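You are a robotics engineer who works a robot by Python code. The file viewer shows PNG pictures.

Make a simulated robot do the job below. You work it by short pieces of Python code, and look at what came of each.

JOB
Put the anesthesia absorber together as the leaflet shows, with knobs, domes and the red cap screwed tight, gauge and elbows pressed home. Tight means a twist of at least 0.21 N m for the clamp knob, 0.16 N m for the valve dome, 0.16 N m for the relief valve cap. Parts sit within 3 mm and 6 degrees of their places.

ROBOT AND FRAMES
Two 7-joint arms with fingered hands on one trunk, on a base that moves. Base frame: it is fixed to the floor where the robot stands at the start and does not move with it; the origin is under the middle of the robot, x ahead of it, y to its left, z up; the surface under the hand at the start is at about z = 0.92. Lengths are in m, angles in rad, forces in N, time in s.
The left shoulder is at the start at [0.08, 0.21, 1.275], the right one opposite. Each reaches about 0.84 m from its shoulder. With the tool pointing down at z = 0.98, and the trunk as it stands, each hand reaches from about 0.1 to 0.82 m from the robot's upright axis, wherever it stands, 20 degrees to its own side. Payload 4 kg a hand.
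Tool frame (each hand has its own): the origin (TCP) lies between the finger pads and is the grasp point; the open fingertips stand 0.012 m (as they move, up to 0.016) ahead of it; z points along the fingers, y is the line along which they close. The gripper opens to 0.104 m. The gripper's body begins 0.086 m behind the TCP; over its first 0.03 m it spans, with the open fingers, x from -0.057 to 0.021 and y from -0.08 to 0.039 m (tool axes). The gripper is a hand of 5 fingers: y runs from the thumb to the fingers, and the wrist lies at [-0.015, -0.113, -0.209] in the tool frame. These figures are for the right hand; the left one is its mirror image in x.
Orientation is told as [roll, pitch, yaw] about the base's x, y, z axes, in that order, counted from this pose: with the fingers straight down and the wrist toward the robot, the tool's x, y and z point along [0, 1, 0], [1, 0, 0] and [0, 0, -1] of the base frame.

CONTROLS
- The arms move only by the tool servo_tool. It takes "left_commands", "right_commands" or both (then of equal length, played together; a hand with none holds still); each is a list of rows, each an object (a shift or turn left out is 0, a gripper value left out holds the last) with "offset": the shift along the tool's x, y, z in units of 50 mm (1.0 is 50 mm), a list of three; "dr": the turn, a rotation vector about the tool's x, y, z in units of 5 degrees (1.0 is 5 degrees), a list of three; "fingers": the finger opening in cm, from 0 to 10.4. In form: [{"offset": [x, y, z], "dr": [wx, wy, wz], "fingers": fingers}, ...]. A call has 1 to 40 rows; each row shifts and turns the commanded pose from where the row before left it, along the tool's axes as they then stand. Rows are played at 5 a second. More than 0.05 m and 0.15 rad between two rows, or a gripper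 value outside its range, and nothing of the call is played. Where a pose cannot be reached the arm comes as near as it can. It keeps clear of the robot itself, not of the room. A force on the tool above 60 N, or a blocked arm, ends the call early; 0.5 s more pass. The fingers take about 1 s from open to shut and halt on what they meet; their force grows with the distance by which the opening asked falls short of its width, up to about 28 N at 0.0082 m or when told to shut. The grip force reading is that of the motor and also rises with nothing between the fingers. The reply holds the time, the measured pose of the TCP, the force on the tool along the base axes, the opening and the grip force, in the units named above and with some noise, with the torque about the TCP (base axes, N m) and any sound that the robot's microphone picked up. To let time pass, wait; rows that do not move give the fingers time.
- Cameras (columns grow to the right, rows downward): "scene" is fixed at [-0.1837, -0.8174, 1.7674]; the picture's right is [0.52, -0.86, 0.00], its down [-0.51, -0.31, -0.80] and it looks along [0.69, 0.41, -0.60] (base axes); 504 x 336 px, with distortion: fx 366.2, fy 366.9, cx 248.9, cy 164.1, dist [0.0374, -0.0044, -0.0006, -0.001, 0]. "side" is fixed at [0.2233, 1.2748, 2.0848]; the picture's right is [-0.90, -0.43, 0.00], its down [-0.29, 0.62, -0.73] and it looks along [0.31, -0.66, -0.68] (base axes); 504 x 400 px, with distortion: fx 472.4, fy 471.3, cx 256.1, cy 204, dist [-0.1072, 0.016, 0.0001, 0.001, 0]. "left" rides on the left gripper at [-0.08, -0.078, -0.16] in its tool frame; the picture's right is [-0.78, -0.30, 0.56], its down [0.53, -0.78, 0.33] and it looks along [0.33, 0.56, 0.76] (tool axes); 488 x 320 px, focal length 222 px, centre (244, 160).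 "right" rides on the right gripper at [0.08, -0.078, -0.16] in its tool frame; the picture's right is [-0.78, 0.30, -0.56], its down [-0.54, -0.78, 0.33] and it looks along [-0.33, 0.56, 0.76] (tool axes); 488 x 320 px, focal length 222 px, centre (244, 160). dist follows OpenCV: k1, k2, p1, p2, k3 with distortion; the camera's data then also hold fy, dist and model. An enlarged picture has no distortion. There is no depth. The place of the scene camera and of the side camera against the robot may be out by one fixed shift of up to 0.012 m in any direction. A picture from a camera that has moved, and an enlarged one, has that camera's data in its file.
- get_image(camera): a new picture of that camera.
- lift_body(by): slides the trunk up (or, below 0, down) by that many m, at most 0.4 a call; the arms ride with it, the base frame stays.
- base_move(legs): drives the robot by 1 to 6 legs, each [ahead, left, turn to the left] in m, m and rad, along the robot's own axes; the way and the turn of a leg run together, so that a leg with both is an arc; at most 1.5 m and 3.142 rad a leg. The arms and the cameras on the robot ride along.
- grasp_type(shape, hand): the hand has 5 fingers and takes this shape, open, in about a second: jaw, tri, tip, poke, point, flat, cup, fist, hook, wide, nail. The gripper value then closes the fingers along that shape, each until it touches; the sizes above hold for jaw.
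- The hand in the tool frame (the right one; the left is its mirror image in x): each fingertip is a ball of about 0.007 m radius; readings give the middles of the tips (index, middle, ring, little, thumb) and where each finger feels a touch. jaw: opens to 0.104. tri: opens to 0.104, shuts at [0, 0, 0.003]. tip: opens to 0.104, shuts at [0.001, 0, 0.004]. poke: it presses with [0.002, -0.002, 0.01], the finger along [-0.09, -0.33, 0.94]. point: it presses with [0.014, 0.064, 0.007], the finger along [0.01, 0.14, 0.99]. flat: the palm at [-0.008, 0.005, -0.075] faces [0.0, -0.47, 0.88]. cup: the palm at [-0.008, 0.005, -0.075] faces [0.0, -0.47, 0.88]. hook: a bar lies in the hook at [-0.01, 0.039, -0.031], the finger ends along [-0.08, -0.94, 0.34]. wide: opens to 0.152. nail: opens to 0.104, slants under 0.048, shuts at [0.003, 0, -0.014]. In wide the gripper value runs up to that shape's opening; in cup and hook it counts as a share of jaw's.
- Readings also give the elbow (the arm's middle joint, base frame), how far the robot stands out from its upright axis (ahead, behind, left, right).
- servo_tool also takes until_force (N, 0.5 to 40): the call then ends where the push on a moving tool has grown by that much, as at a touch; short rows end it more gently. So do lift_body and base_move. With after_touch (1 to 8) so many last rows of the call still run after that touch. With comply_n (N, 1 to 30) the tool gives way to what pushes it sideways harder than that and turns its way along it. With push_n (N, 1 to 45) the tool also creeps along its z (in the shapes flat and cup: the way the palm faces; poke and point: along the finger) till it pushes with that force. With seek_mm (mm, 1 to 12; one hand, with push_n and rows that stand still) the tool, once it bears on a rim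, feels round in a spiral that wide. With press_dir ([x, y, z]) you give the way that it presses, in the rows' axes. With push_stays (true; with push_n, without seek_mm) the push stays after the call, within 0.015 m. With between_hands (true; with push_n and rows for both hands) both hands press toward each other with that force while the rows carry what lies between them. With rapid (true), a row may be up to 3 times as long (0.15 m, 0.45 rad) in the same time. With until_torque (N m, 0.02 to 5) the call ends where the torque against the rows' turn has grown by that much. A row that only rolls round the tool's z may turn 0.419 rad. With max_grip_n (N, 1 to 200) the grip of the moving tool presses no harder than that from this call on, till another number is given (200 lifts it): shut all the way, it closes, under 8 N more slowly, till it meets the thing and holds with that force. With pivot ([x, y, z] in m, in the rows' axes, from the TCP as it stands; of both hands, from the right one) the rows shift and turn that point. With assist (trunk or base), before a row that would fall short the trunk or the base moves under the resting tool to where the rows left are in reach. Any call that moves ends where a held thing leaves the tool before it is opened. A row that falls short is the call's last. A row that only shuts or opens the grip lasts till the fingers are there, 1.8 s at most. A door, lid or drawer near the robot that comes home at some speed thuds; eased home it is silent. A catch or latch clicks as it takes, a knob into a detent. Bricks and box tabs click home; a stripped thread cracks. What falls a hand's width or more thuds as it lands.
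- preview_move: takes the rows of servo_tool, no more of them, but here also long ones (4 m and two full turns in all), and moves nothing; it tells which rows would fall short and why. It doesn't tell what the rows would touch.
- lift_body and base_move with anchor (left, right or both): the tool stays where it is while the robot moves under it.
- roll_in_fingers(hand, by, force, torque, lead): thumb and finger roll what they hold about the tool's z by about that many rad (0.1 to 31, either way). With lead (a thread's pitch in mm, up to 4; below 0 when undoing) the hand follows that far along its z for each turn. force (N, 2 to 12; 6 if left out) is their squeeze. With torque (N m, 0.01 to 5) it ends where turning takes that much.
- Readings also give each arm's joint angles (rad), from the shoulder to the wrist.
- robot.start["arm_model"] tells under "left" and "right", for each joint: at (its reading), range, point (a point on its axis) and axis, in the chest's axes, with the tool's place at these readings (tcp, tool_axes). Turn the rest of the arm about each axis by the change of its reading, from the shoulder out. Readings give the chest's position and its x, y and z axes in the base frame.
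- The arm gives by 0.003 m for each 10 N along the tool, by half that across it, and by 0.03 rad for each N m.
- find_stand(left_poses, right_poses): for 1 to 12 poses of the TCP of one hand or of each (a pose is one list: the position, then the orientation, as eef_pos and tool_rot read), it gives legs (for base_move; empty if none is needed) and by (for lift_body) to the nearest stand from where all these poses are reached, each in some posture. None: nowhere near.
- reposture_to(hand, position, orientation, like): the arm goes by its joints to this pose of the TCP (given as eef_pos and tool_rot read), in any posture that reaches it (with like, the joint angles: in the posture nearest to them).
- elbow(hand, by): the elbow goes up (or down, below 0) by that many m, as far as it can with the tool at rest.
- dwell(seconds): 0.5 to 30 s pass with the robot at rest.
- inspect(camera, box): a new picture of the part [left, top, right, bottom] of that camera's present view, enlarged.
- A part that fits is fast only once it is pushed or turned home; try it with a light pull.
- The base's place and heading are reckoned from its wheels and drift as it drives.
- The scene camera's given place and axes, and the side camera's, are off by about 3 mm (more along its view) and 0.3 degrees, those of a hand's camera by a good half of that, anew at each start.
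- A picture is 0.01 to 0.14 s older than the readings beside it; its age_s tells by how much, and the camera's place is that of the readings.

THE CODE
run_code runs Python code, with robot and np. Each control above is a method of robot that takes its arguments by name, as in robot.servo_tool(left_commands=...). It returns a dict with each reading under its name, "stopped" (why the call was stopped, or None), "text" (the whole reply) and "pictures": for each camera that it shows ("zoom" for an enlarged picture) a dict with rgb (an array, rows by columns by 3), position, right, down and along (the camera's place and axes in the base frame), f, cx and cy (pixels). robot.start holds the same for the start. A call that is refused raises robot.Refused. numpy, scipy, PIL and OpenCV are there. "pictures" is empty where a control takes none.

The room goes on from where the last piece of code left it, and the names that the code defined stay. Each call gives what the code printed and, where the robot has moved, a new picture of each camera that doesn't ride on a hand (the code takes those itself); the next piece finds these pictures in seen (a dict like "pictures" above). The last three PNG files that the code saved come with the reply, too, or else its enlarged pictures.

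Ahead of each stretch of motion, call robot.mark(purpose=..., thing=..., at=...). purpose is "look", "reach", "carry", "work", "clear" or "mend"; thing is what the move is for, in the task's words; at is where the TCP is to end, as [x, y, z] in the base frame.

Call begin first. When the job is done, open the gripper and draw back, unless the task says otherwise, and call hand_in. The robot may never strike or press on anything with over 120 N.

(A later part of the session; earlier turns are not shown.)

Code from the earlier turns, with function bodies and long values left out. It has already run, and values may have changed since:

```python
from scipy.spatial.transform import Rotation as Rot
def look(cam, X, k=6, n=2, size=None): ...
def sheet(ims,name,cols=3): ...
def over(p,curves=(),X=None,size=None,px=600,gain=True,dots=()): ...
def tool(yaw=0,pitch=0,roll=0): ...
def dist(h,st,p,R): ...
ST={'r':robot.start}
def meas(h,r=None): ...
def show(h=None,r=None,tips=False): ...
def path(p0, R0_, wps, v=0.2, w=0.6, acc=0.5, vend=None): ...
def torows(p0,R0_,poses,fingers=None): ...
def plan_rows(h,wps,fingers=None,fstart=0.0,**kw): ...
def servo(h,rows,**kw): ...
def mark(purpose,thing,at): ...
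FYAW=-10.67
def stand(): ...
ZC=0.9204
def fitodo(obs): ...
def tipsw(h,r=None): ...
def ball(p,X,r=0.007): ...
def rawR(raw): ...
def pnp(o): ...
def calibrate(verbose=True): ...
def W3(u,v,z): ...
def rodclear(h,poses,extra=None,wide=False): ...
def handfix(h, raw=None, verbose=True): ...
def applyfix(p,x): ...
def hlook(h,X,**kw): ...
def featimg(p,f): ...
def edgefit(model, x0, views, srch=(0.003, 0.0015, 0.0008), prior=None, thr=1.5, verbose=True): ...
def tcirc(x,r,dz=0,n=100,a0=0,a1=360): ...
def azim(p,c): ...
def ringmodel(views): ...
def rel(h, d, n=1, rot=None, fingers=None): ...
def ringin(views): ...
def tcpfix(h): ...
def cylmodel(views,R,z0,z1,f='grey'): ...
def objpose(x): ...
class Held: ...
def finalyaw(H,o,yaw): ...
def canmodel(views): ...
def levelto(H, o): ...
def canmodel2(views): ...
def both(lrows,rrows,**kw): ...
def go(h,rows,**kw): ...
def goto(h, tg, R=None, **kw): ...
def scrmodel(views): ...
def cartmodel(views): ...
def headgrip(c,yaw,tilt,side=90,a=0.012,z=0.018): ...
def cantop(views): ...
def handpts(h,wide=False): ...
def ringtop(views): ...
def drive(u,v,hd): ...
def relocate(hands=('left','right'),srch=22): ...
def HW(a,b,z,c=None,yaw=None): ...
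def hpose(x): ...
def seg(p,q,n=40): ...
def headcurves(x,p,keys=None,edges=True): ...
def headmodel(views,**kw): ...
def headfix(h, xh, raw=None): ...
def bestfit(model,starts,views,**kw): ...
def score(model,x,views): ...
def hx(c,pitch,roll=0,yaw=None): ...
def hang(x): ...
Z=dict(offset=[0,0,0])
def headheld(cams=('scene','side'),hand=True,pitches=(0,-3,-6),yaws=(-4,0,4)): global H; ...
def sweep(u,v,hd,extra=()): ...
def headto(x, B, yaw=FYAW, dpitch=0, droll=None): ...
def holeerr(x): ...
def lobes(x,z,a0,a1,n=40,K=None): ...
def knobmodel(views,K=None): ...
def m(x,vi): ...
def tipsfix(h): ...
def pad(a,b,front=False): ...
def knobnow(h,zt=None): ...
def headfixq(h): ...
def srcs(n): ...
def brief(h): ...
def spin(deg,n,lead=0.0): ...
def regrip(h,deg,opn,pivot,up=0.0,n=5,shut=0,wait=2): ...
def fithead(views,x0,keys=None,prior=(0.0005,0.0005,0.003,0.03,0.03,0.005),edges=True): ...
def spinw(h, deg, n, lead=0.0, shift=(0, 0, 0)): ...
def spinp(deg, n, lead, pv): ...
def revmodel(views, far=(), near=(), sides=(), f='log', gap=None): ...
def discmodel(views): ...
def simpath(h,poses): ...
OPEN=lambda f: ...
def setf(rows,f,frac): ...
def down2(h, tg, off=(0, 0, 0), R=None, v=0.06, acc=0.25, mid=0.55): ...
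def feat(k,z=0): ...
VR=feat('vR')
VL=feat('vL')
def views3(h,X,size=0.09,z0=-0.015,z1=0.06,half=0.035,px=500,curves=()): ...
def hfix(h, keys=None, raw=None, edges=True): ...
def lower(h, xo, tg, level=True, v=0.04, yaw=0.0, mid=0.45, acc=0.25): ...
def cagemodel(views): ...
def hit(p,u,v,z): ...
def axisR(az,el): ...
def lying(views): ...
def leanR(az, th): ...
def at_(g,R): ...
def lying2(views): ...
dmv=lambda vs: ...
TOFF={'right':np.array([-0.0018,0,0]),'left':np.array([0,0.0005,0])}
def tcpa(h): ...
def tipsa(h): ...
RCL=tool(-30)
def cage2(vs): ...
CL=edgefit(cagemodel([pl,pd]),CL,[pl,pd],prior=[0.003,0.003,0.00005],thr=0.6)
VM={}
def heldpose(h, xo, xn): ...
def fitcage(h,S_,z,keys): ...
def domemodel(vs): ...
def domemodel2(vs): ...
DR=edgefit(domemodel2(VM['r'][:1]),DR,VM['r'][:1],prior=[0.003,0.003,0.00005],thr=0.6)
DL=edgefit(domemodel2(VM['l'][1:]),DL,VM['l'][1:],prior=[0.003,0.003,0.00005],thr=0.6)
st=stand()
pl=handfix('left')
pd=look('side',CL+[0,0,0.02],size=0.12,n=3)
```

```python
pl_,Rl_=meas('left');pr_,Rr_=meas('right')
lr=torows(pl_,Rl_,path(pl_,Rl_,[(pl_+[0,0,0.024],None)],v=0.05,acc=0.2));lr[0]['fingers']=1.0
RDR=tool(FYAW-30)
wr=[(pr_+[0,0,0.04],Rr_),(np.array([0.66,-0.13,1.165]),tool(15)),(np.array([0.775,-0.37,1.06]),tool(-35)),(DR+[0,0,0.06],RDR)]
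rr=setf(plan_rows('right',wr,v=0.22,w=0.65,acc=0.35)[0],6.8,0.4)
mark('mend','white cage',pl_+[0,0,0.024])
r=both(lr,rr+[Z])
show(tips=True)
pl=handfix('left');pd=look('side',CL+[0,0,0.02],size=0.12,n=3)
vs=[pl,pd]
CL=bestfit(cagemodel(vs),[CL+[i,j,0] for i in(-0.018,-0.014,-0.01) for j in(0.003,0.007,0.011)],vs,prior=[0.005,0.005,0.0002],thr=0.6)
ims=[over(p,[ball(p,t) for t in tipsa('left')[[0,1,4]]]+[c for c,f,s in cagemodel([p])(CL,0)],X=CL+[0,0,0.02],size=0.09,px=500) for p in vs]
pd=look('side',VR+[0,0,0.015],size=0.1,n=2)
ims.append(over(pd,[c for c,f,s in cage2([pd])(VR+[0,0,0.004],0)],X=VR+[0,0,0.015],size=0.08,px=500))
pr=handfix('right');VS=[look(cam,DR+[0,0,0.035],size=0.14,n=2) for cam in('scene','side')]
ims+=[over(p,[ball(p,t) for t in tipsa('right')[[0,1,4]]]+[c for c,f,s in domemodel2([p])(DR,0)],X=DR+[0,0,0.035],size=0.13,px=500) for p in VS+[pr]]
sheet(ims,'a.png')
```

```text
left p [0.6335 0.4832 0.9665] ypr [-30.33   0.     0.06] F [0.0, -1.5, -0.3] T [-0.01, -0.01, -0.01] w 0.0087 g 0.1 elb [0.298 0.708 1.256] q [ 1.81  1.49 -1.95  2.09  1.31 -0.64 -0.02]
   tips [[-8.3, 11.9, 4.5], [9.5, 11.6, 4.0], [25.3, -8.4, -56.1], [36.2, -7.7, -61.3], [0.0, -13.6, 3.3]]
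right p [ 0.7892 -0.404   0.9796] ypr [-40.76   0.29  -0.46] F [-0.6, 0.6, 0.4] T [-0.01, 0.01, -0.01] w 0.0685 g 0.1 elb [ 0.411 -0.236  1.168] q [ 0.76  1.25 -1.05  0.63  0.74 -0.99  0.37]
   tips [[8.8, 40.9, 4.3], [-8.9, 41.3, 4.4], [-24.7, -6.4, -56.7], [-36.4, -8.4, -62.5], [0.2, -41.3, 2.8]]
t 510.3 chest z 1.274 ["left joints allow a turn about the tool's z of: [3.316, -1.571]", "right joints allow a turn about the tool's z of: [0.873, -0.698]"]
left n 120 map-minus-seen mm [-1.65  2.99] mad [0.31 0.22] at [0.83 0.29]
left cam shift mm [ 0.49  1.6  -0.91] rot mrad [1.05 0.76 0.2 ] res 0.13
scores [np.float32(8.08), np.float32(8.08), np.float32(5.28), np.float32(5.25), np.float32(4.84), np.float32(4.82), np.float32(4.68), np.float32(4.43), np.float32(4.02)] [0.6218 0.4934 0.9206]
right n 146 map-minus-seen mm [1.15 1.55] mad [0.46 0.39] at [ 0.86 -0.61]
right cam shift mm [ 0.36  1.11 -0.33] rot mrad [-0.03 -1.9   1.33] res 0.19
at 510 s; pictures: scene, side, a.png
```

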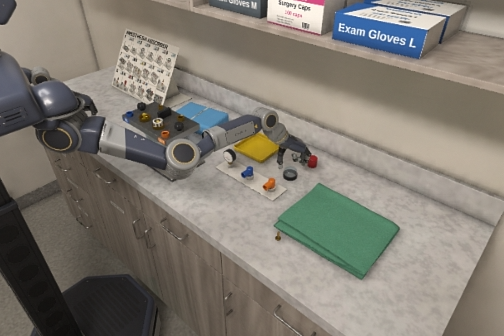

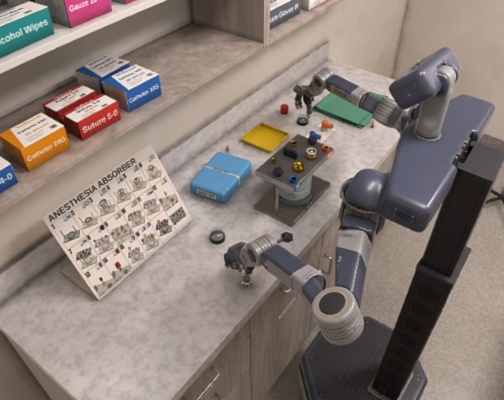

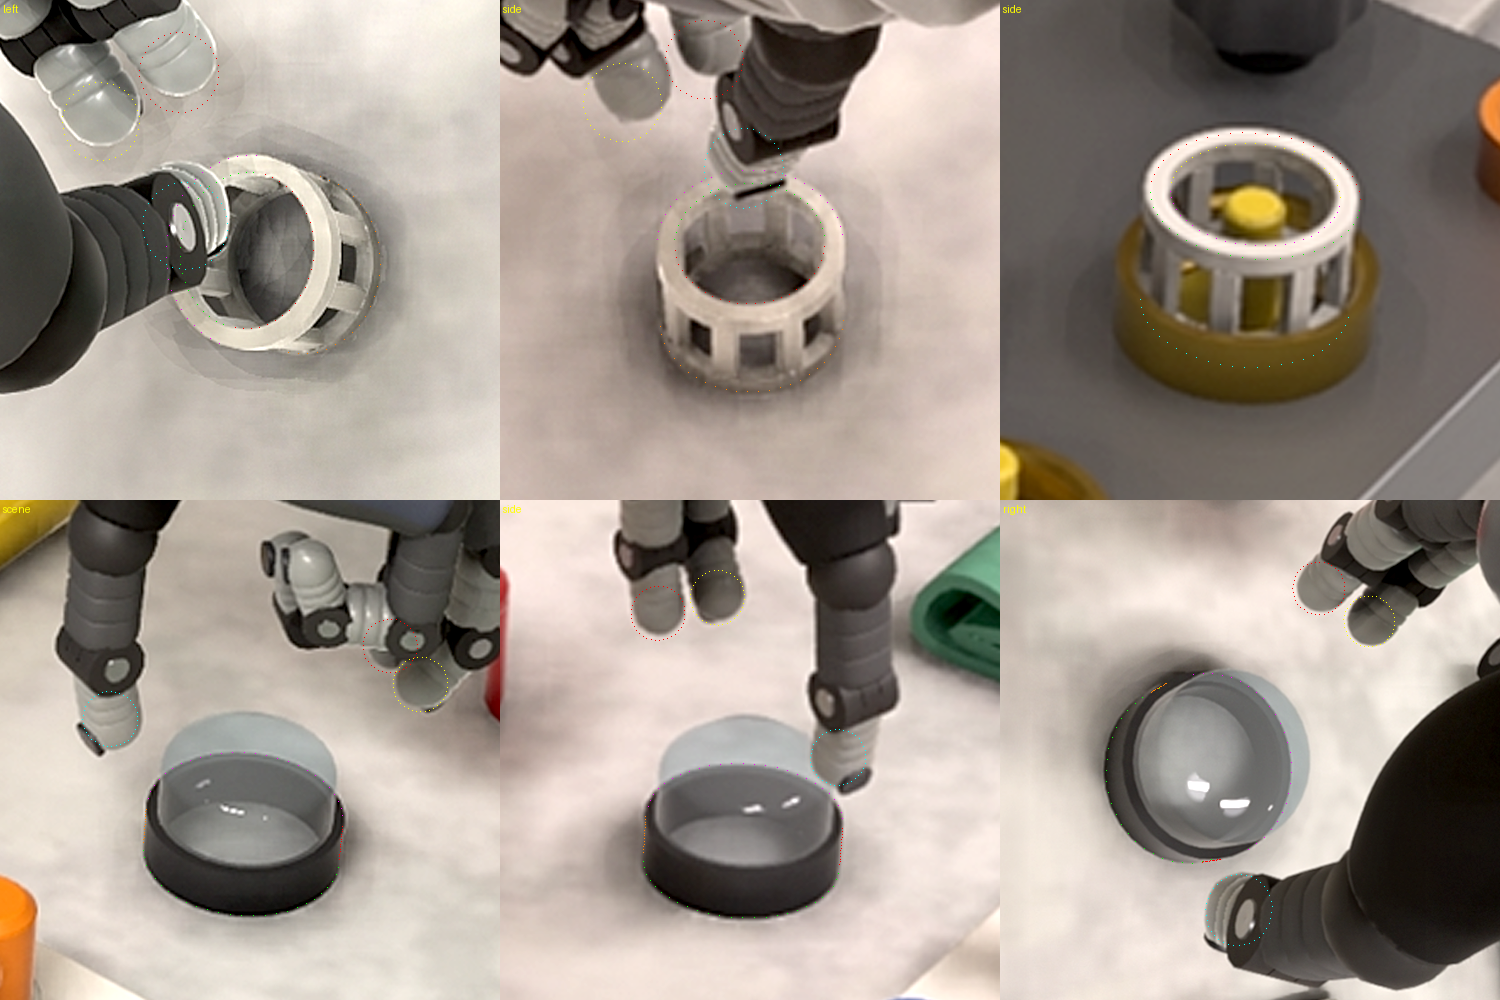

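```python
CL[2]=ZC
DR=edgefit(domemodel2(VS+[pr]),DR,VS+[pr],prior=[0.003,0.003,0.00005],thr=0.6);DR[2]=ZC
tl=CL+[0,0,0.0197]-RCL@[0,-0.001,0];tr=DR+[0,0,0.0255]-RDR@[0,0.0,0]
lr=down2('left',tl,tcpfix('left')[1]@TOFF['left'],v=0.04,mid=0.95);lr[0]['fingers']=5.2
rr=down2('right',tr,tcpfix('right')[1]@TOFF['right'],v=0.05)
print(len(lr),len(rr))
mark('reach','white cage and valve dome',tl)
r=both(lr[:3]+[Z,Z]+lr[3:]+[Z],rr)
show(tips=True)
pl=handfix('left');print((tcpa('left')[0]-tl)*1000)
ims=[over(p,[ball(p,t) for t in tipsa('left')[[0,1,4]]]+[c for c,f,s in cagemodel([p])(CL,0)],X=CL+[0,0,0.02],size=0.09,px=500) for p in(look('scene',CL,size=0.12),look('side',CL+[0,0,0.02],size=0.12,n=3),pl)]
pr=handfix('right');print((tcpa('right')[0]-tr)*1000);VS=[look(cam,DR+[0,0,0.025],size=0.14,n=2) for cam in('scene','side')]
ims+=[over(p,[ball(p,t) for t in tipsa('right')[[0,1,4]]]+[c for c,f,s in domemodel2([p])(DR,0)],X=DR+[0,0,0.025],size=0.12,px=500) for p in VS+[pr]]
sheet(ims,'a.png')
```

```text
fit [ 0.7904 -0.4024  0.9203] n 228 inl 178 sd mm [0.04 0.05 0.05]
6 5
left p [0.6233 0.4901 0.943 ] ypr [-30.33   0.     0.  ] F [-0.1, -0.5, 0.5] T [-0.02, 0.01, -0.05] w 0.0502 g 0.0 elb [0.307 0.715 1.278] q [ 1.8   1.56 -2.1   2.07  1.29 -0.48 -0.01]
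   tips [[-8.4, 33.1, 3.8], [8.0, 32.6, 3.5], [25.3, -8.4, -56.1], [36.2, -7.7, -61.3], [-0.4, -33.8, 2.8]]
right p [ 0.7915 -0.4019  0.9473] ypr [-40.76   0.29  -0.46] F [-1.1, -1.1, -0.5] T [0.02, -0.01, -0.04] w 0.0685 g 0.1 elb [ 0.414 -0.232  1.162] q [ 0.74  1.23 -1.09  0.58  0.76 -0.92  0.38]
   tips [[8.8, 40.9, 4.3], [-8.9, 41.3, 4.4], [-24.7, -6.4, -56.7], [-36.4, -8.4, -62.5], [0.2, -41.3, 2.8]]
t 512.2 chest z 1.2699 ["left joints allow a turn about the tool's z of: [0.0, -1.571]", "right joints allow a turn about the tool's z of: [0.698, -0.698]"]
left n 50 map-minus-seen mm [-1.31 -0.2 ] mad [0.2  0.15] at [0.83 0.36]
left cam shift mm [-0.92  0.01  0.51] rot mrad [ 0.67  1.39 -0.97] res 0.13
[ 0.4705 -2.1741  3.2838]
right n 183 map-minus-seen mm [0.79 1.75] mad [0.16 0.95] at [ 0.84 -0.66]
right cam shift mm [ 0.71  0.92 -0.39] rot mrad [ 0.29 -0.66  0.15] res 0.18
[0.7744 0.1122 0.9924]
at 512 s; pictures: scene, side, a.png
```

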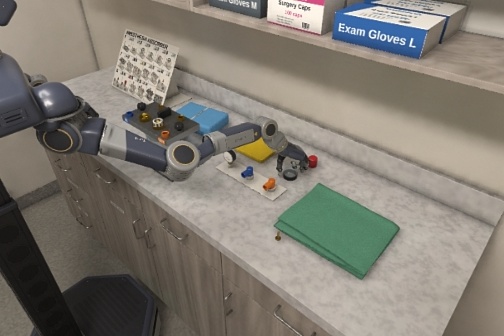

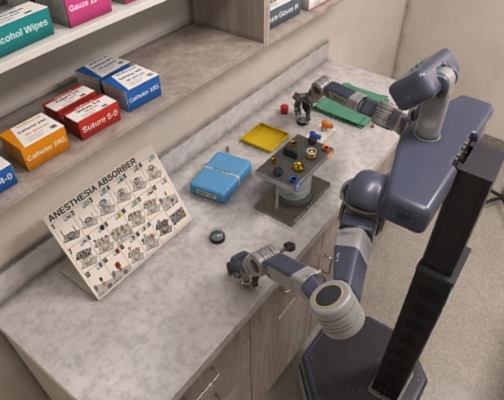

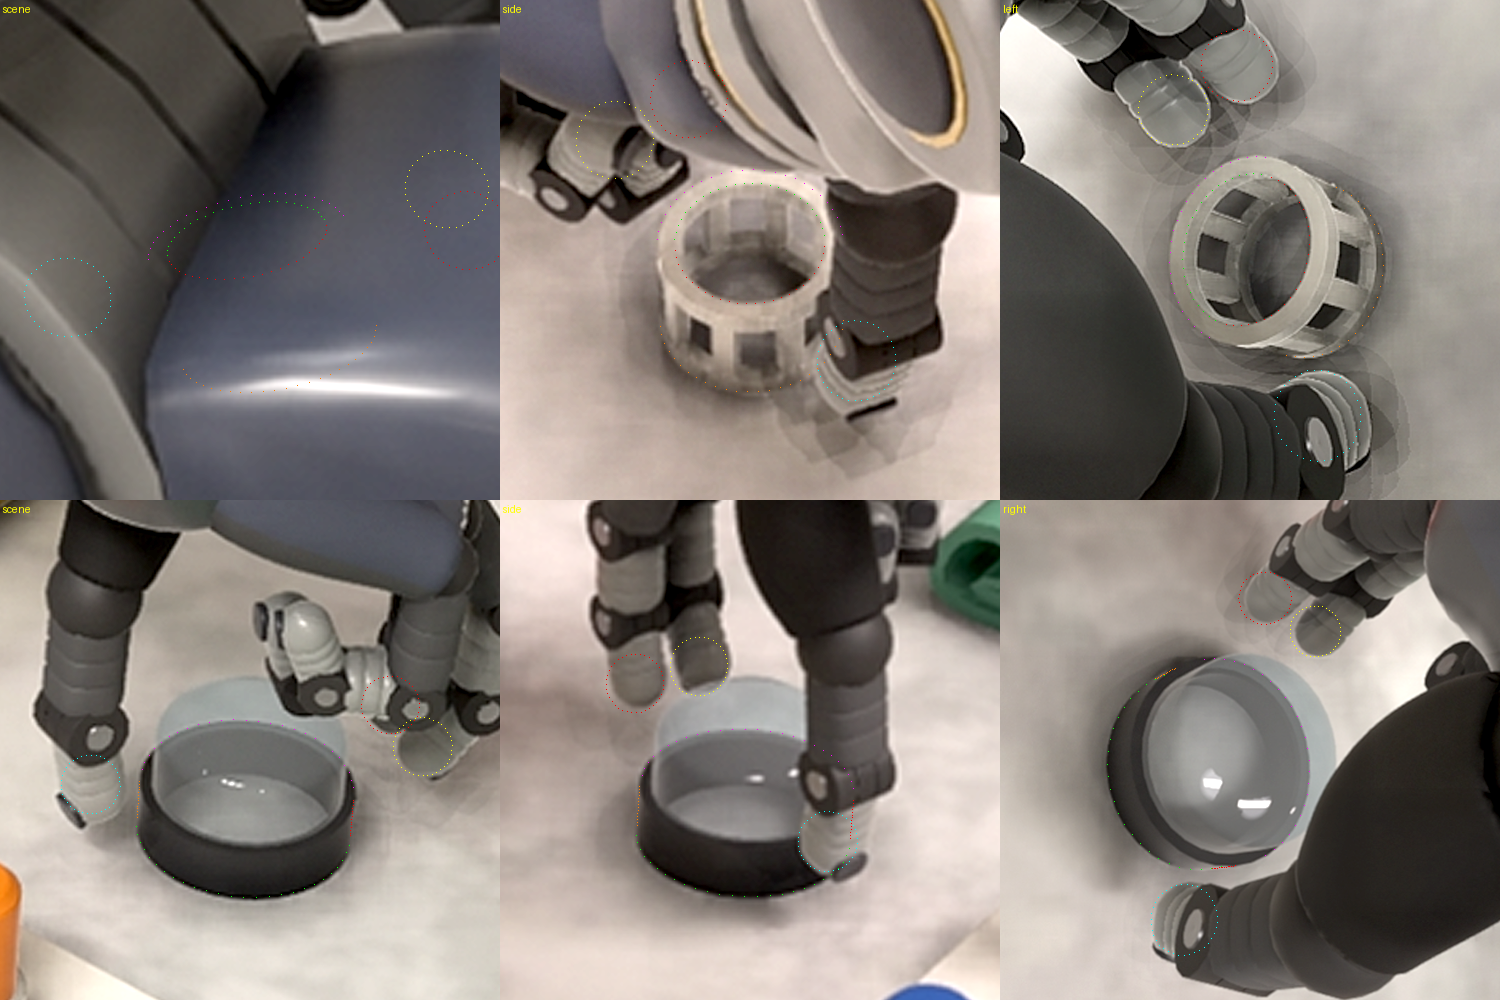

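```python
r=both(rel('left',[-0.0005,0.002,-0.0035])+[Z],rel('right',[-0.0006,0,-0.001])+[Z])
pl=handfix('left');e=(tcpa('left')[0]-tl)*1000;print(e)
pr=handfix('right');print((tcpa('right')[0]-tr)*1000)
if abs(e[2])<1.3 and np.hypot(e[0],e[1])<2.2:
    r=servo('left',[OPEN(0),Z,Z],max_grip_n=8)
show(tips=True)
pl=hlook('left',CL+[0,0,0.02],size=0.09)
sheet([over(p,[ball(p,t) for t in tipsa('left')[[0,1,4]]]+[c for c,f,s in cagemodel([p])(CL,0)],X=CL+[0,0,0.02],size=0.08,px=500) for p in(look('side',CL+[0,0,0.02],size=0.12,n=3),pl)],'a.png')
```

```text
left n 47 map-minus-seen mm [1.14 1.05] mad [0.28 0.15] at [0.84 0.37]
left cam shift mm [-0.55  1.36  0.52] rot mrad [ 1.09 -1.05 -0.38] res 0.15
[ 0.0236  1.5135 -0.2316]
right n 209 map-minus-seen mm [1.15 0.33] mad [0.18 0.31] at [ 0.85 -0.64]
right cam shift mm [ 1.51  0.07 -0.31] rot mrad [-0.19 -0.24 -0.81] res 0.12
[-0.0043 -0.411  -0.7722]
left p [0.6221 0.4923 0.9392] ypr [-30.33   0.     0.06] F [0.1, 0.8, 0.1] T [-0.02, 0.05, 0.01] w 0.0243 g 8.2 elb [0.299 0.714 1.275] q [ 1.8   1.55 -2.1   2.07  1.29 -0.47 -0.02]
   tips [[-8.5, 17.0, 3.9], [7.9, 17.7, 3.8], [25.2, -6.1, -64.7], [35.9, -6.7, -69.1], [0.3, -22.6, 3.2]]
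right p [ 0.7898 -0.4016  0.9454] ypr [-40.76   0.29  -0.46] F [-0.2, -0.6, 0.1] T [-0.02, -0.01, 0.01] w 0.0685 g 0.1 elb [ 0.41  -0.231  1.159] q [ 0.74  1.22 -1.09  0.58  0.76 -0.91  0.38]
   tips [[8.8, 40.9, 4.3], [-8.9, 41.3, 4.4], [-24.7, -6.4, -56.7], [-36.4, -8.4, -62.5], [0.2, -41.3, 2.8]]
t 515.4 chest z 1.2699 ['left_mean force: [0.03, 0.03, -0.12]', 'left_touch: [[-0.009, 0.0123, 0.0036], [0.0096, 0.0135, 0.003], -, -, [0.001, -0.0167, 0.0025]]', 'right_mean force: [0.11, 0.13, -0.2]', "left joints allow a turn about the tool's z of: [0.0, -1.571]"]
at 515 s; pictures: scene, side, a.png
```

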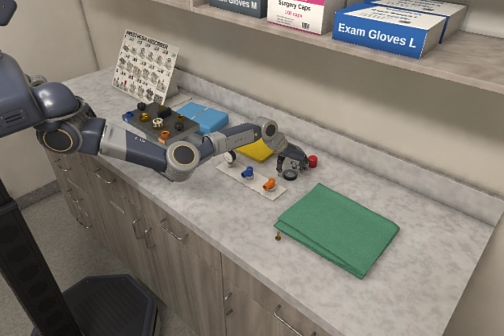

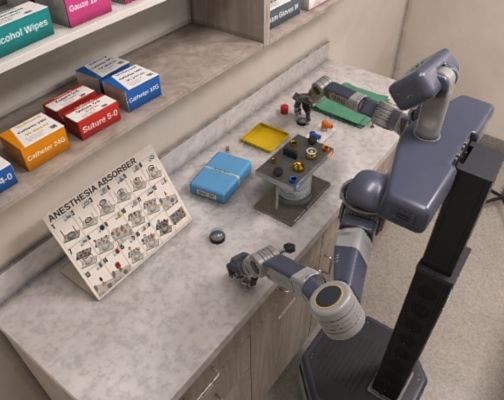

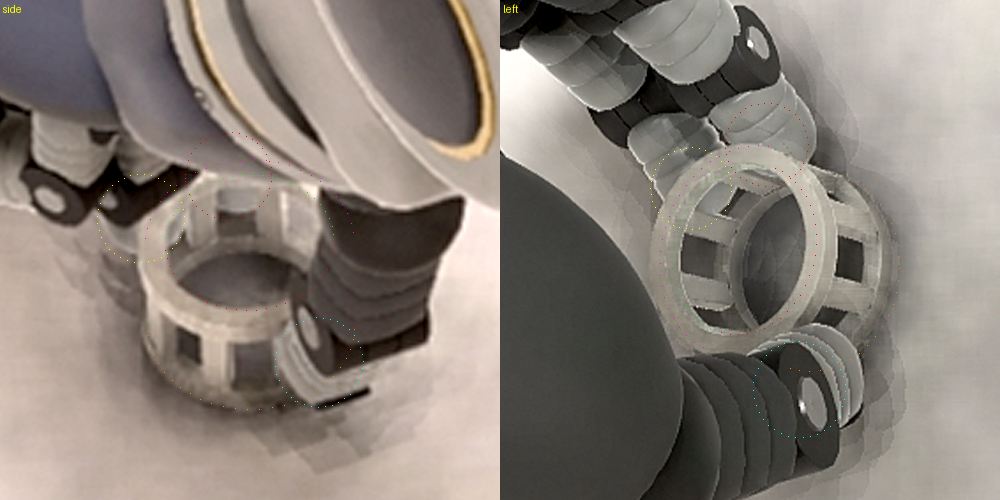

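```python
pl_,Rl_=meas('left')
RVL=tool(-15)
wl=[(pl_+[0,0,0.03],Rl_),(np.array([0.63,0.38,1.11]),tool(-25)),(np.array([0.625,0.20,1.17]),tool(-17)),(VL+[0,0,0.062],RVL),(VL+[0,0,0.0365],RVL)]
rows=plan_rows('left',wl,v=0.2,w=0.6,acc=0.35)[0]
mark('carry','white cage',wl[-1][0])
r=go('left',rows+[Z])
show('left',tips=True)
def fitcage(h,S_,z,keys,cams=('scene','side')):
    ph=hfix(h,keys);V=[look(cam,S_+[0,0,0.02],size=0.1,n=3) for cam in cams]
    vs=V+[ph];cm=cage2(vs)
    x=bestfit(cm,[np.r_[S_+[i,j,k],0,0] for k in z for i,j in((0,0),(0.0025,0),(-0.0025,0),(0,0.0025),(0,-0.0025))],vs,prior=[0.003,0.003,0.003,0.1,0.1],thr=1.0,srch=(0.003,0.002,0.0012,0.0008))
    print('cage-seat mm',(x[:3]-S_)*1000,'tilt',np.degrees(x[3:]))
    sheet([over(p,[c for c,f,s in cm(x,i)],X=S_+[0,0,0.02],size=0.08,px=500) for i,p in enumerate(vs)],'a.png');return x
x=fitcage('left',VL,[0.0175],['vL','vR','g','out','rel'],cams=('scene',))
```

```text
Traceback (most recent call last):
  File "code182", line 6, in <module>
    r=go('left',rows+[Z])
  File "code42", line 10, in go
    t=preview(h,rows);assert t.startswith('every'),t
                             ~~~~~~~~~~~~^^^^^^^^^
AssertionError: left hand would fall short: row 9 (row 9: the arm would meet the robot's body; short by 0.01 m and 0.0 rad; another posture of the arm reaches the last pose; with assist the robot looks for a place from which the rows are in reach)
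left fingertips at the last pose, as now bent (base frame): [[0.635, 0.111, 1.125], [0.641, 0.127, 1.125], [0.622, 0.15, 1.193], [0.623, 0.161, 1.198], [0.6, 0.129, 1.126]]
at 515 s; pictures: scene, side
```

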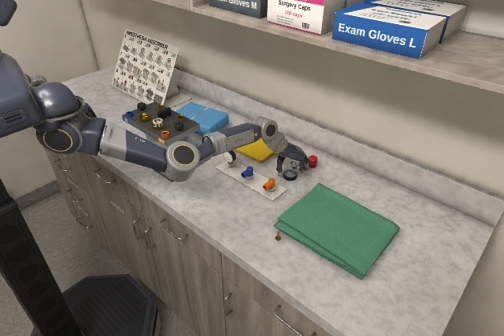

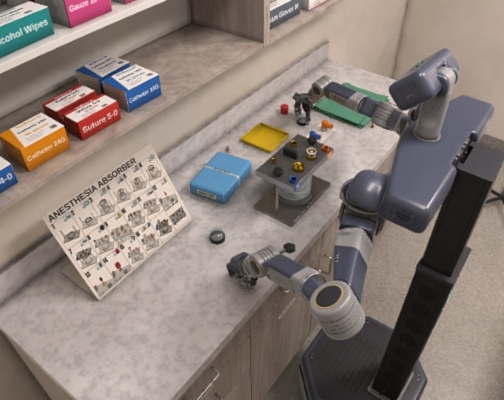

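```python
def fitcage(h,S_,z,keys,cams=('scene','side')):
    ph=hfix(h,keys);V=[look(cam,S_+[0,0,0.02],size=0.1,n=3) for cam in cams]
    vs=V+[ph];cm=cage2(vs)
    x=bestfit(cm,[np.r_[S_+[i,j,k],0,0] for k in z for i,j in((0,0),(0.0025,0),(-0.0025,0),(0,0.0025),(0,-0.0025))],vs,prior=[0.003,0.003,0.003,0.1,0.1],thr=1.0,srch=(0.003,0.002,0.0012,0.0008))
    print('cage-seat mm',(x[:3]-S_)*1000,'tilt',np.degrees(x[3:]))
    sheet([over(p,[c for c,f,s in cm(x,i)],X=S_+[0,0,0.02],size=0.08,px=500) for i,p in enumerate(vs)],'a.png');return x
wl=[(pl_+[0,0,0.03],Rl_),(np.array([0.665,0.38,1.10]),tool(-30)),(np.array([0.655,0.20,1.168]),tool(-22)),(VL+[0,0,0.06],RVL),(VL+[0,0,0.0365],RVL)]
rows=plan_rows('left',wl,v=0.2,w=0.6,acc=0.35)[0]
r=go('left',rows+[Z])
show('left',tips=True)
x=fitcage('left',VL,[0.0175],['vL','vR','g','out','rel'],cams=('scene',))
```

```text
left p [0.616  0.1081 1.1298] ypr [-15.03  -0.11   0.  ] F [0.1, -0.3, 0.3] T [0.0, 0.02, -0.01] w 0.0225 g 8.2 elb [0.626 0.434 1.352] q [ 0.17  1.85 -1.5   1.89  1.21 -1.6   1.65]
   tips [[-8.5, 16.5, 3.2], [9.2, 17.7, 3.6], [26.0, -3.9, -66.3], [36.8, -5.2, -71.0], [0.5, -19.6, 3.1]]
t 520.0 chest z 1.2711 ['left_touch: [[-0.0082, 0.011, 0.0031], [0.0095, 0.0143, 0.0027], -, -, [0.0008, -0.0172, 0.0001]]', "left joints allow a turn about the tool's z of: [3.491, -1.222]"]
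left head fix mm [-2.3  -0.34  0.19] mrad [ 0.96 -3.43  0.09]
scores [np.float32(8.27), np.float32(8.01), np.float32(7.88), np.float32(7.53), np.float32(7.27)] [0.618  0.1135 1.1102 0.0187 0.071 ]
cage-seat mm [ 1.4623  3.6615 17.1619] tilt [1.0731 4.0701]
at 520 s; pictures: scene, side, a.png
```

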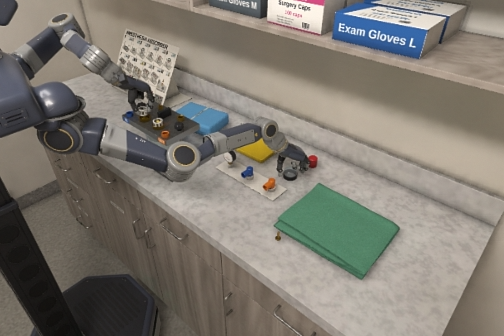

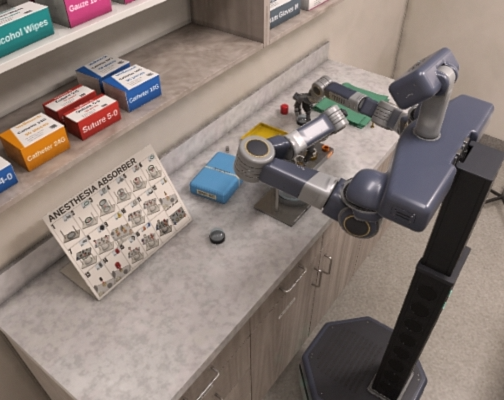

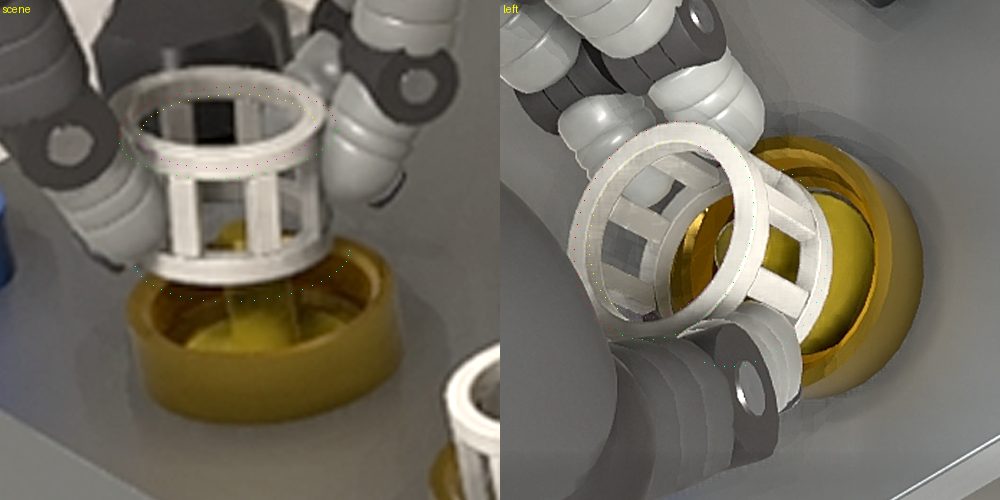

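```python
def fitcage(h,S_,z,keys,cams=('scene','side'),tilts=((0,0),),offs=((0,0),(0.0025,0),(-0.0025,0),(0,0.0025),(0,-0.0025))):
    ph=hfix(h,keys);V=[look(cam,S_+[0,0,0.02],size=0.1,n=3) for cam in cams]
    vs=V+[ph];cm=cage2(vs)
    x=bestfit(cm,[np.r_[S_+[i,j,k],t] for k in z for i,j in offs for t in tilts],vs,prior=[0.003,0.003,0.003,0.1,0.1],thr=1.0,srch=(0.003,0.002,0.0012,0.0008))
    print('cage-seat mm',(x[:3]-S_)*1000,'tilt',np.degrees(x[3:]))
    sheet([over(p,[c for c,f,s in cm(x,i)],X=S_+[0,0,0.02],size=0.08,px=500) for i,p in enumerate(vs)],'a.png');return x
x=fitcage('left',VL,[0.020,0.023],['vL','vR','g','out','rel'],cams=('scene',),tilts=((0,0),(-0.1,0.05)),offs=((0,0),(-0.002,0.002),(0.001,0.002)))
```

```text
left head fix mm [-2.28 -0.34  0.21] mrad [ 1.04 -3.34  0.01]
scores [np.float32(11.98), np.float32(11.97), np.float32(11.97), np.float32(11.96), np.float32(11.94), np.float32(11.94), np.float32(11.94), np.float32(11.93), np.float32(11.93), np.float32(11.92), np.float32(8.88), np.float32(8.8)] [0.6136 0.1124 1.1158 0.0486 0.1152]
cage-seat mm [-2.9676  2.606  22.8094] tilt [2.7831 6.6   ]
at 520 s; pictures: a.png
```

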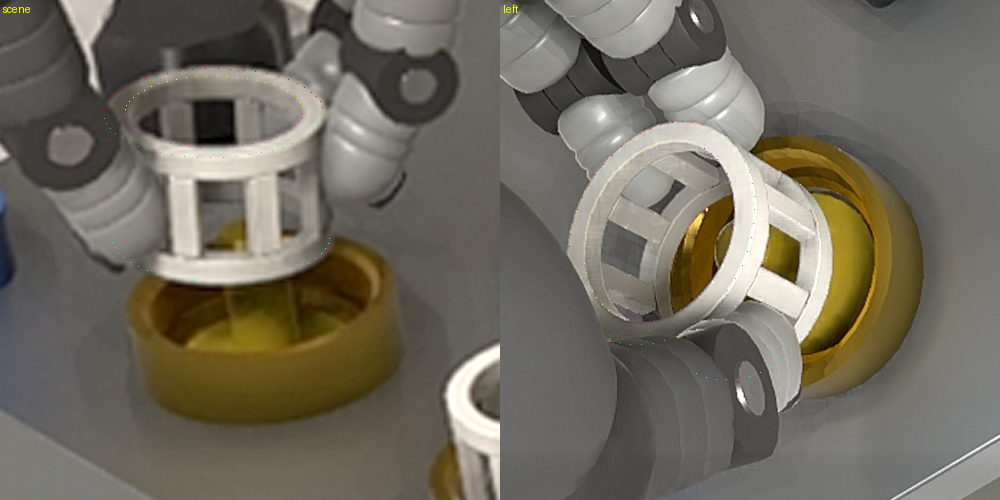

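```python
Rc=Rot.from_rotvec([x[3],x[4],0]).as_matrix()
print('tips in cage frame',np.round((tipsa('left')[[0,1,4]]-x[:3])@Rc*1000,1))
w=[heldpose('left',x,np.r_[VL+[0,0,0.018],0,0]),heldpose('left',x,np.r_[VL+[0,0,0.0145],0,0])]
rows=plan_rows('left',w,v=0.025,w=0.25,acc=0.1)[0];print(len(rows))
r=go('left',rows+[Z],until_force=3)
show('left',tips=True)
x=fitcage('left',VL,[0.0145],['vL','vR','g','out','rel'],cams=('scene',))
Rc=Rot.from_rotvec([x[3],x[4],0]).as_matrix()
print('tips in cage frame',np.round((tipsa('left')[[0,1,4]]-x[:3])@Rc*1000,1))
```

```text
tips in cage frame [[ 13.7 -15.5  13.8]
 [ 19.5   1.2  13.3]
 [-18.6   2.4   9.2]]
5
left p [0.6158 0.1076 1.122 ] ypr [-15.09  -7.22  -0.74] F [-0.3, 0.2, 0.4] T [-0.01, -0.02, 0.05] w 0.024 g 8.0 elb [0.627 0.425 1.352] q [ 0.15  1.84 -1.57  1.98  1.05 -1.6   1.77]
   tips [[-9.2, 16.0, 4.5], [9.0, 17.3, 2.4], [26.0, -3.9, -66.3], [36.8, -5.2, -71.0], [0.2, -19.7, 2.3]]
t 521.5 chest z 1.2711 ['left_touch: [[-0.0077, 0.0109, 0.0025], [0.0097, 0.0142, 0.0018], -, -, [0.0001, -0.0169, -0.0012]]', "left joints allow a turn about the tool's z of: [4.189, -1.571]"]
left head fix mm [-1.79  1.43 -0.23] mrad [-0.26 -1.1   0.88]
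scores [np.float32(13.07), np.float32(13.06), np.float32(13.06), np.float32(13.06), np.float32(8.48)] [ 0.6163  0.1107  1.1074  0.0209 -0.0011]
cage-seat mm [-0.3347  0.8297 14.4063] tilt [ 1.1959 -0.0621]
tips in cage frame [[ 12.1 -13.7  12.5]
 [ 17.8   3.7  14.1]
 [-19.9   4.7   9.6]]
at 522 s; pictures: scene, side, a.png
```

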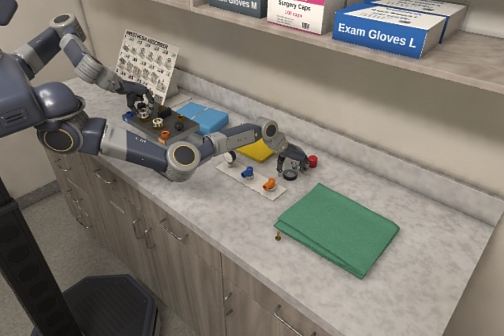

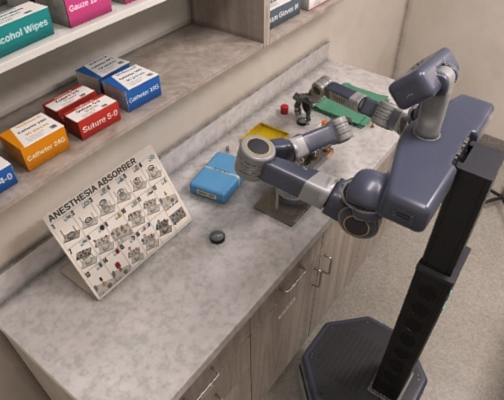

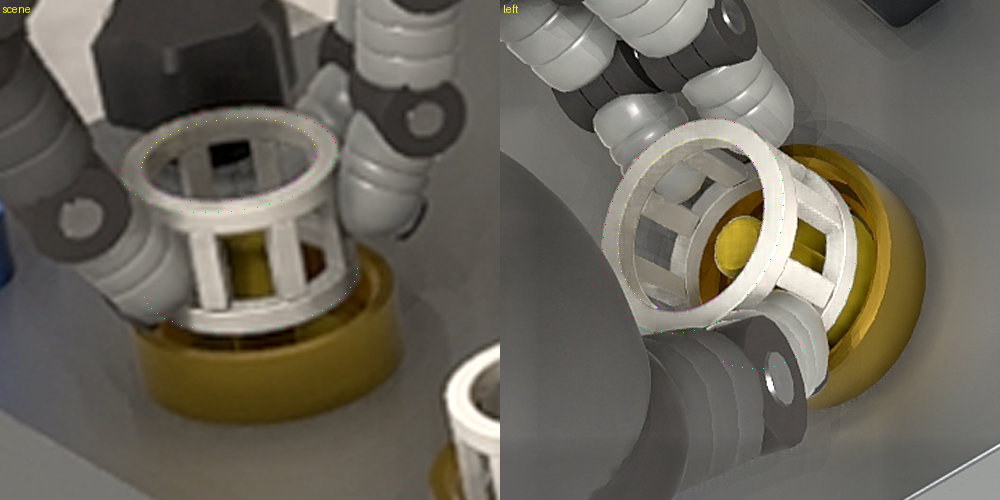

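```python
r=servo('left',rel('left',[0.0002,-0.0006,-0.008],5),until_force=3)
show('left',tips=True)
x=fitcage('left',VL,[0.008,0.0105],['vL','vR','g','out','rel'],cams=('scene',))
```

```text
STOPPED: stopped in row 5 (left hand): the force on the tool changed by as much as was asked; the commanded pose now lies on the row's line, as far along as the tool got
left p [0.6172 0.1081 1.1145] ypr [-15.09  -7.22  -0.74] F [0.6, -0.8, 1.4] T [0.05, -0.02, -0.02] w 0.0184 g 7.9 elb [0.624 0.423 1.347] q [ 0.15  1.83 -1.58  1.98  1.03 -1.59  1.77]
   tips [[-8.4, 12.6, 3.3], [9.0, 13.2, 2.4], [26.0, -3.9, -66.3], [36.5, -4.4, -70.7], [-1.7, -15.0, 1.6]]
t 523.4 chest z 1.2711 ['left_touch: [[-0.007, 0.0126, 0.0031], [0.0095, 0.0115, 0.0062], -, -, [0.0013, -0.0151, 0.0032]]', "left joints allow a turn about the tool's z of: [4.189, -1.571]", "stopped in row 5 (left hand): the force on the tool changed by as much as was asked; the commanded pose now lies on the row's line, as far along as the tool got"]
left head fix mm [-1.72  0.14  0.72] mrad [ 0.46 -2.19  0.49]
scores [np.float32(11.09), np.float32(11.08), np.float32(11.08), np.float32(11.08), np.float32(9.49), np.float32(9.14), np.float32(8.54), np.float32(7.15), np.float32(7.03), np.float32(7.0)] [ 0.6191  0.1112  1.1042  0.021  -0.0407]
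cage-seat mm [ 2.5324  1.4115 11.2036] tilt [ 1.2056 -2.3323]
at 523 s; pictures: scene, side, a.png
```

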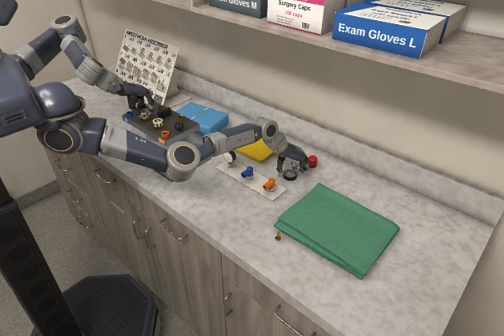

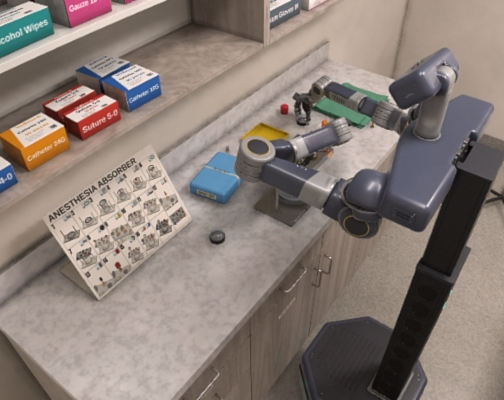

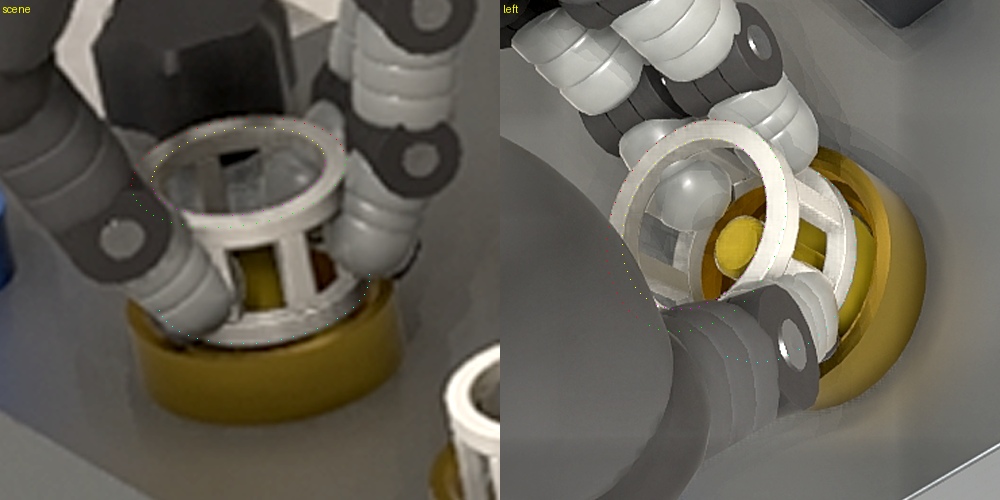

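```python
Rc=Rot.from_rotvec([x[3],x[4],0]).as_matrix()
print('tips in cage frame',np.round((tipsa('left')[[0,1,4]]-x[:3])@Rc*1000,1))
mark('mend','white cage',VL+[0,0,0.022])
rows=rel('left',[-0.0018,-0.001,0.001])+[OPEN(2.6),Z]
r=servo('left',rows)
show('left',tips=True)
x=fitcage('left',VL,[0.007,0.0105,0.013],['vL','vR','g','out','rel'],cams=('scene',))
Rc=Rot.from_rotvec([x[3],x[4],0]).as_matrix()
print('tips in cage frame',np.round((tipsa('left')[[0,1,4]]-x[:3])@Rc*1000,1))
```

```text
tips in cage frame [[  8.1 -13.3   9.7]
 [ 13.1   3.4   9.9]
 [-16.9   0.3   8.5]]
left p [0.6163 0.1059 1.1161] ypr [-15.09  -7.1   -0.69] F [-2.4, 0.6, 9.6] T [-0.08, 0.26, -0.02] w 0.0281 g 1.1 elb [0.627 0.424 1.348] q [ 0.14  1.82 -1.58  1.98  1.04 -1.6   1.78]
   tips [[-9.2, 20.3, 3.8], [8.9, 20.0, 3.4], [25.0, -6.5, -56.1], [36.6, -7.1, -61.6], [0.0, -21.1, 2.8]]
t 525.7 chest z 1.2711 ['left_mean force: [-0.33, 0.25, 3.48]', 'right_mean force: [-0.07, 0.17, 0.11]', "left joints allow a turn about the tool's z of: [4.189, -1.571]"]
left head fix mm [-1.58 -0.33  0.23] mrad [ 1.78  1.06 -0.27]
scores [np.float32(11.68), np.float32(11.68), np.float32(11.66), np.float32(11.66), np.float32(11.63), np.float32(11.6), np.float32(10.27), np.float32(9.71), np.float32(9.62), np.float32(9.46), np.float32(9.06), np.float32(8.8), np.float32(8.74), np.float32(8.65), np.float32(7.94)] [ 0.6165  0.11    1.1032 -0.0025 -0.0521]
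cage-seat mm [-0.1204  0.1822 10.1484] tilt [-0.1443 -2.9862]
tips in cage frame [[ 16.9 -17.7  11.1]
 [ 21.3  -0.1  11. ]
 [-20.6   2.    8.9]]
at 526 s; pictures: scene, side, a.png
```

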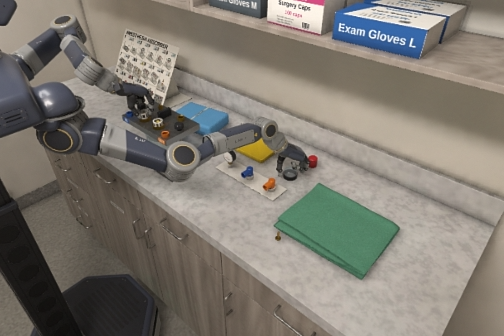

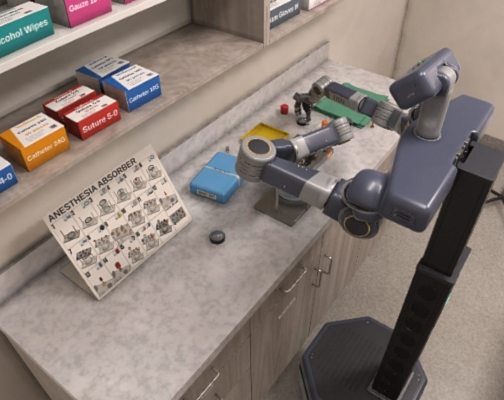

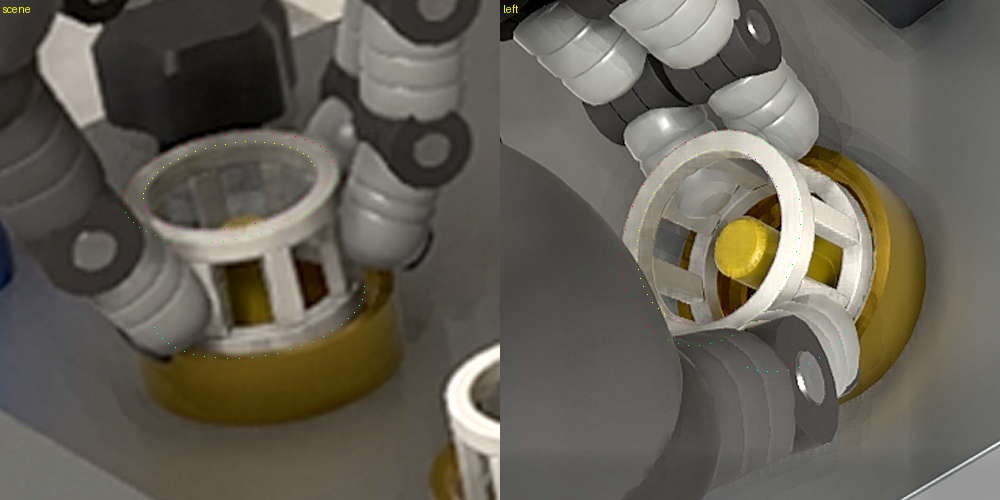

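```python
rows=rel('left',[0,0,0.0012]);rows[0]['fingers']=4.4
r=servo('left',rows+[Z,Z,Z,Z])
show('left',tips=True)
x=fitcage('left',VL,[0.004,0.008],['vL','vR','g','out','rel'],cams=('scene',))
```

```text
left p [0.6167 0.1071 1.1148] ypr [-15.03  -7.16  -0.8 ] F [-0.1, 0.1, 0.5] T [-0.02, 0.0, -0.01] w 0.0416 g 0.0 elb [0.627 0.424 1.348] q [ 0.14  1.83 -1.58  1.98  1.04 -1.6   1.78]
   tips [[-10.0, 28.8, 4.1], [9.4, 29.1, 3.7], [25.0, -7.2, -55.6], [36.9, -7.8, -60.6], [0.2, -29.4, 3.2]]
t 527.5 chest z 1.2715 ['left_mean force: [-0.18, -0.28, 0.02]', 'right_mean force: [0.3, -0.13, -0.03]', "left joints allow a turn about the tool's z of: [4.189, -1.571]"]
left head fix mm [-1.09  0.15  1.35] mrad [ 1.56 -1.05  0.87]
scores [np.float32(9.09), np.float32(8.69), np.float32(8.56), np.float32(8.35), np.float32(7.32), np.float32(7.11), np.float32(7.11), np.float32(7.03), np.float32(6.76), np.float32(6.63)] [ 0.6174  0.1088  1.1006 -0.192  -0.0237]
cage-seat mm [ 0.7817 -1.0553  7.5823] tilt [-11.0026  -1.3567]
at 527 s; pictures: scene, side, a.png
```

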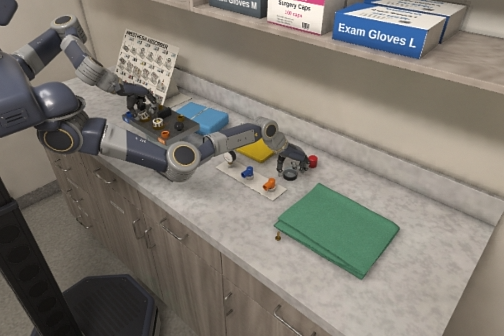

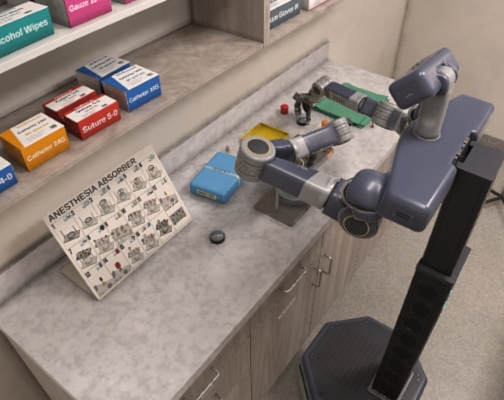

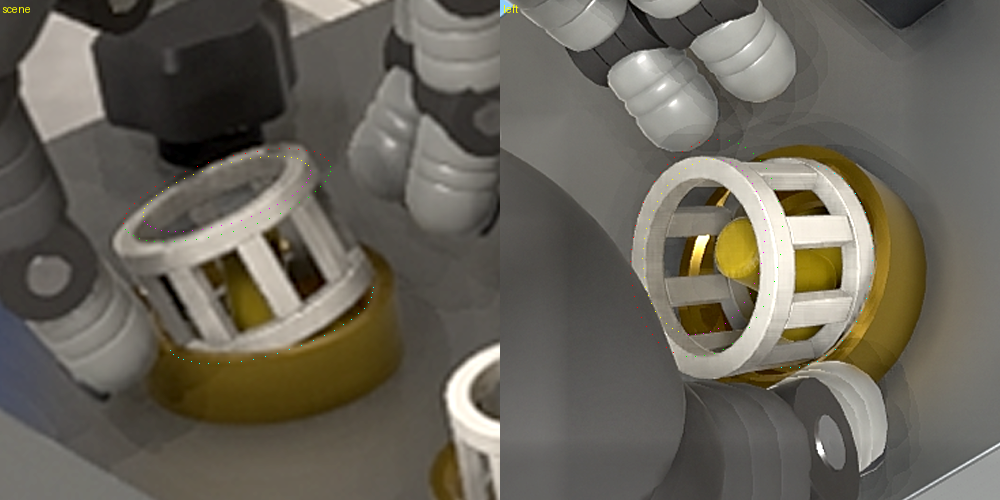

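```python
x=fitcage('left',VL,[0.008,0.01],['vL','vR','g','out','rel'],cams=('scene',),tilts=((-0.3,-0.1),(-0.25,-0.2),(-0.35,0.0)),offs=((0,0),(0.001,-0.002)))
```

```text
left head fix mm [-1.09  0.05  1.32] mrad [ 2.02 -1.27  0.78]
scores [np.float32(12.7), np.float32(12.7), np.float32(12.7), np.float32(12.7), np.float32(12.7), np.float32(12.7), np.float32(12.7), np.float32(12.7), np.float32(12.7), np.float32(9.17), np.float32(9.06), np.float32(8.94)] [ 0.6177  0.1078  1.1011 -0.3386 -0.1298]
cage-seat mm [ 1.0876 -2.0258  8.0779] tilt [-19.3984  -7.4375]
at 527 s; pictures: a.png
```

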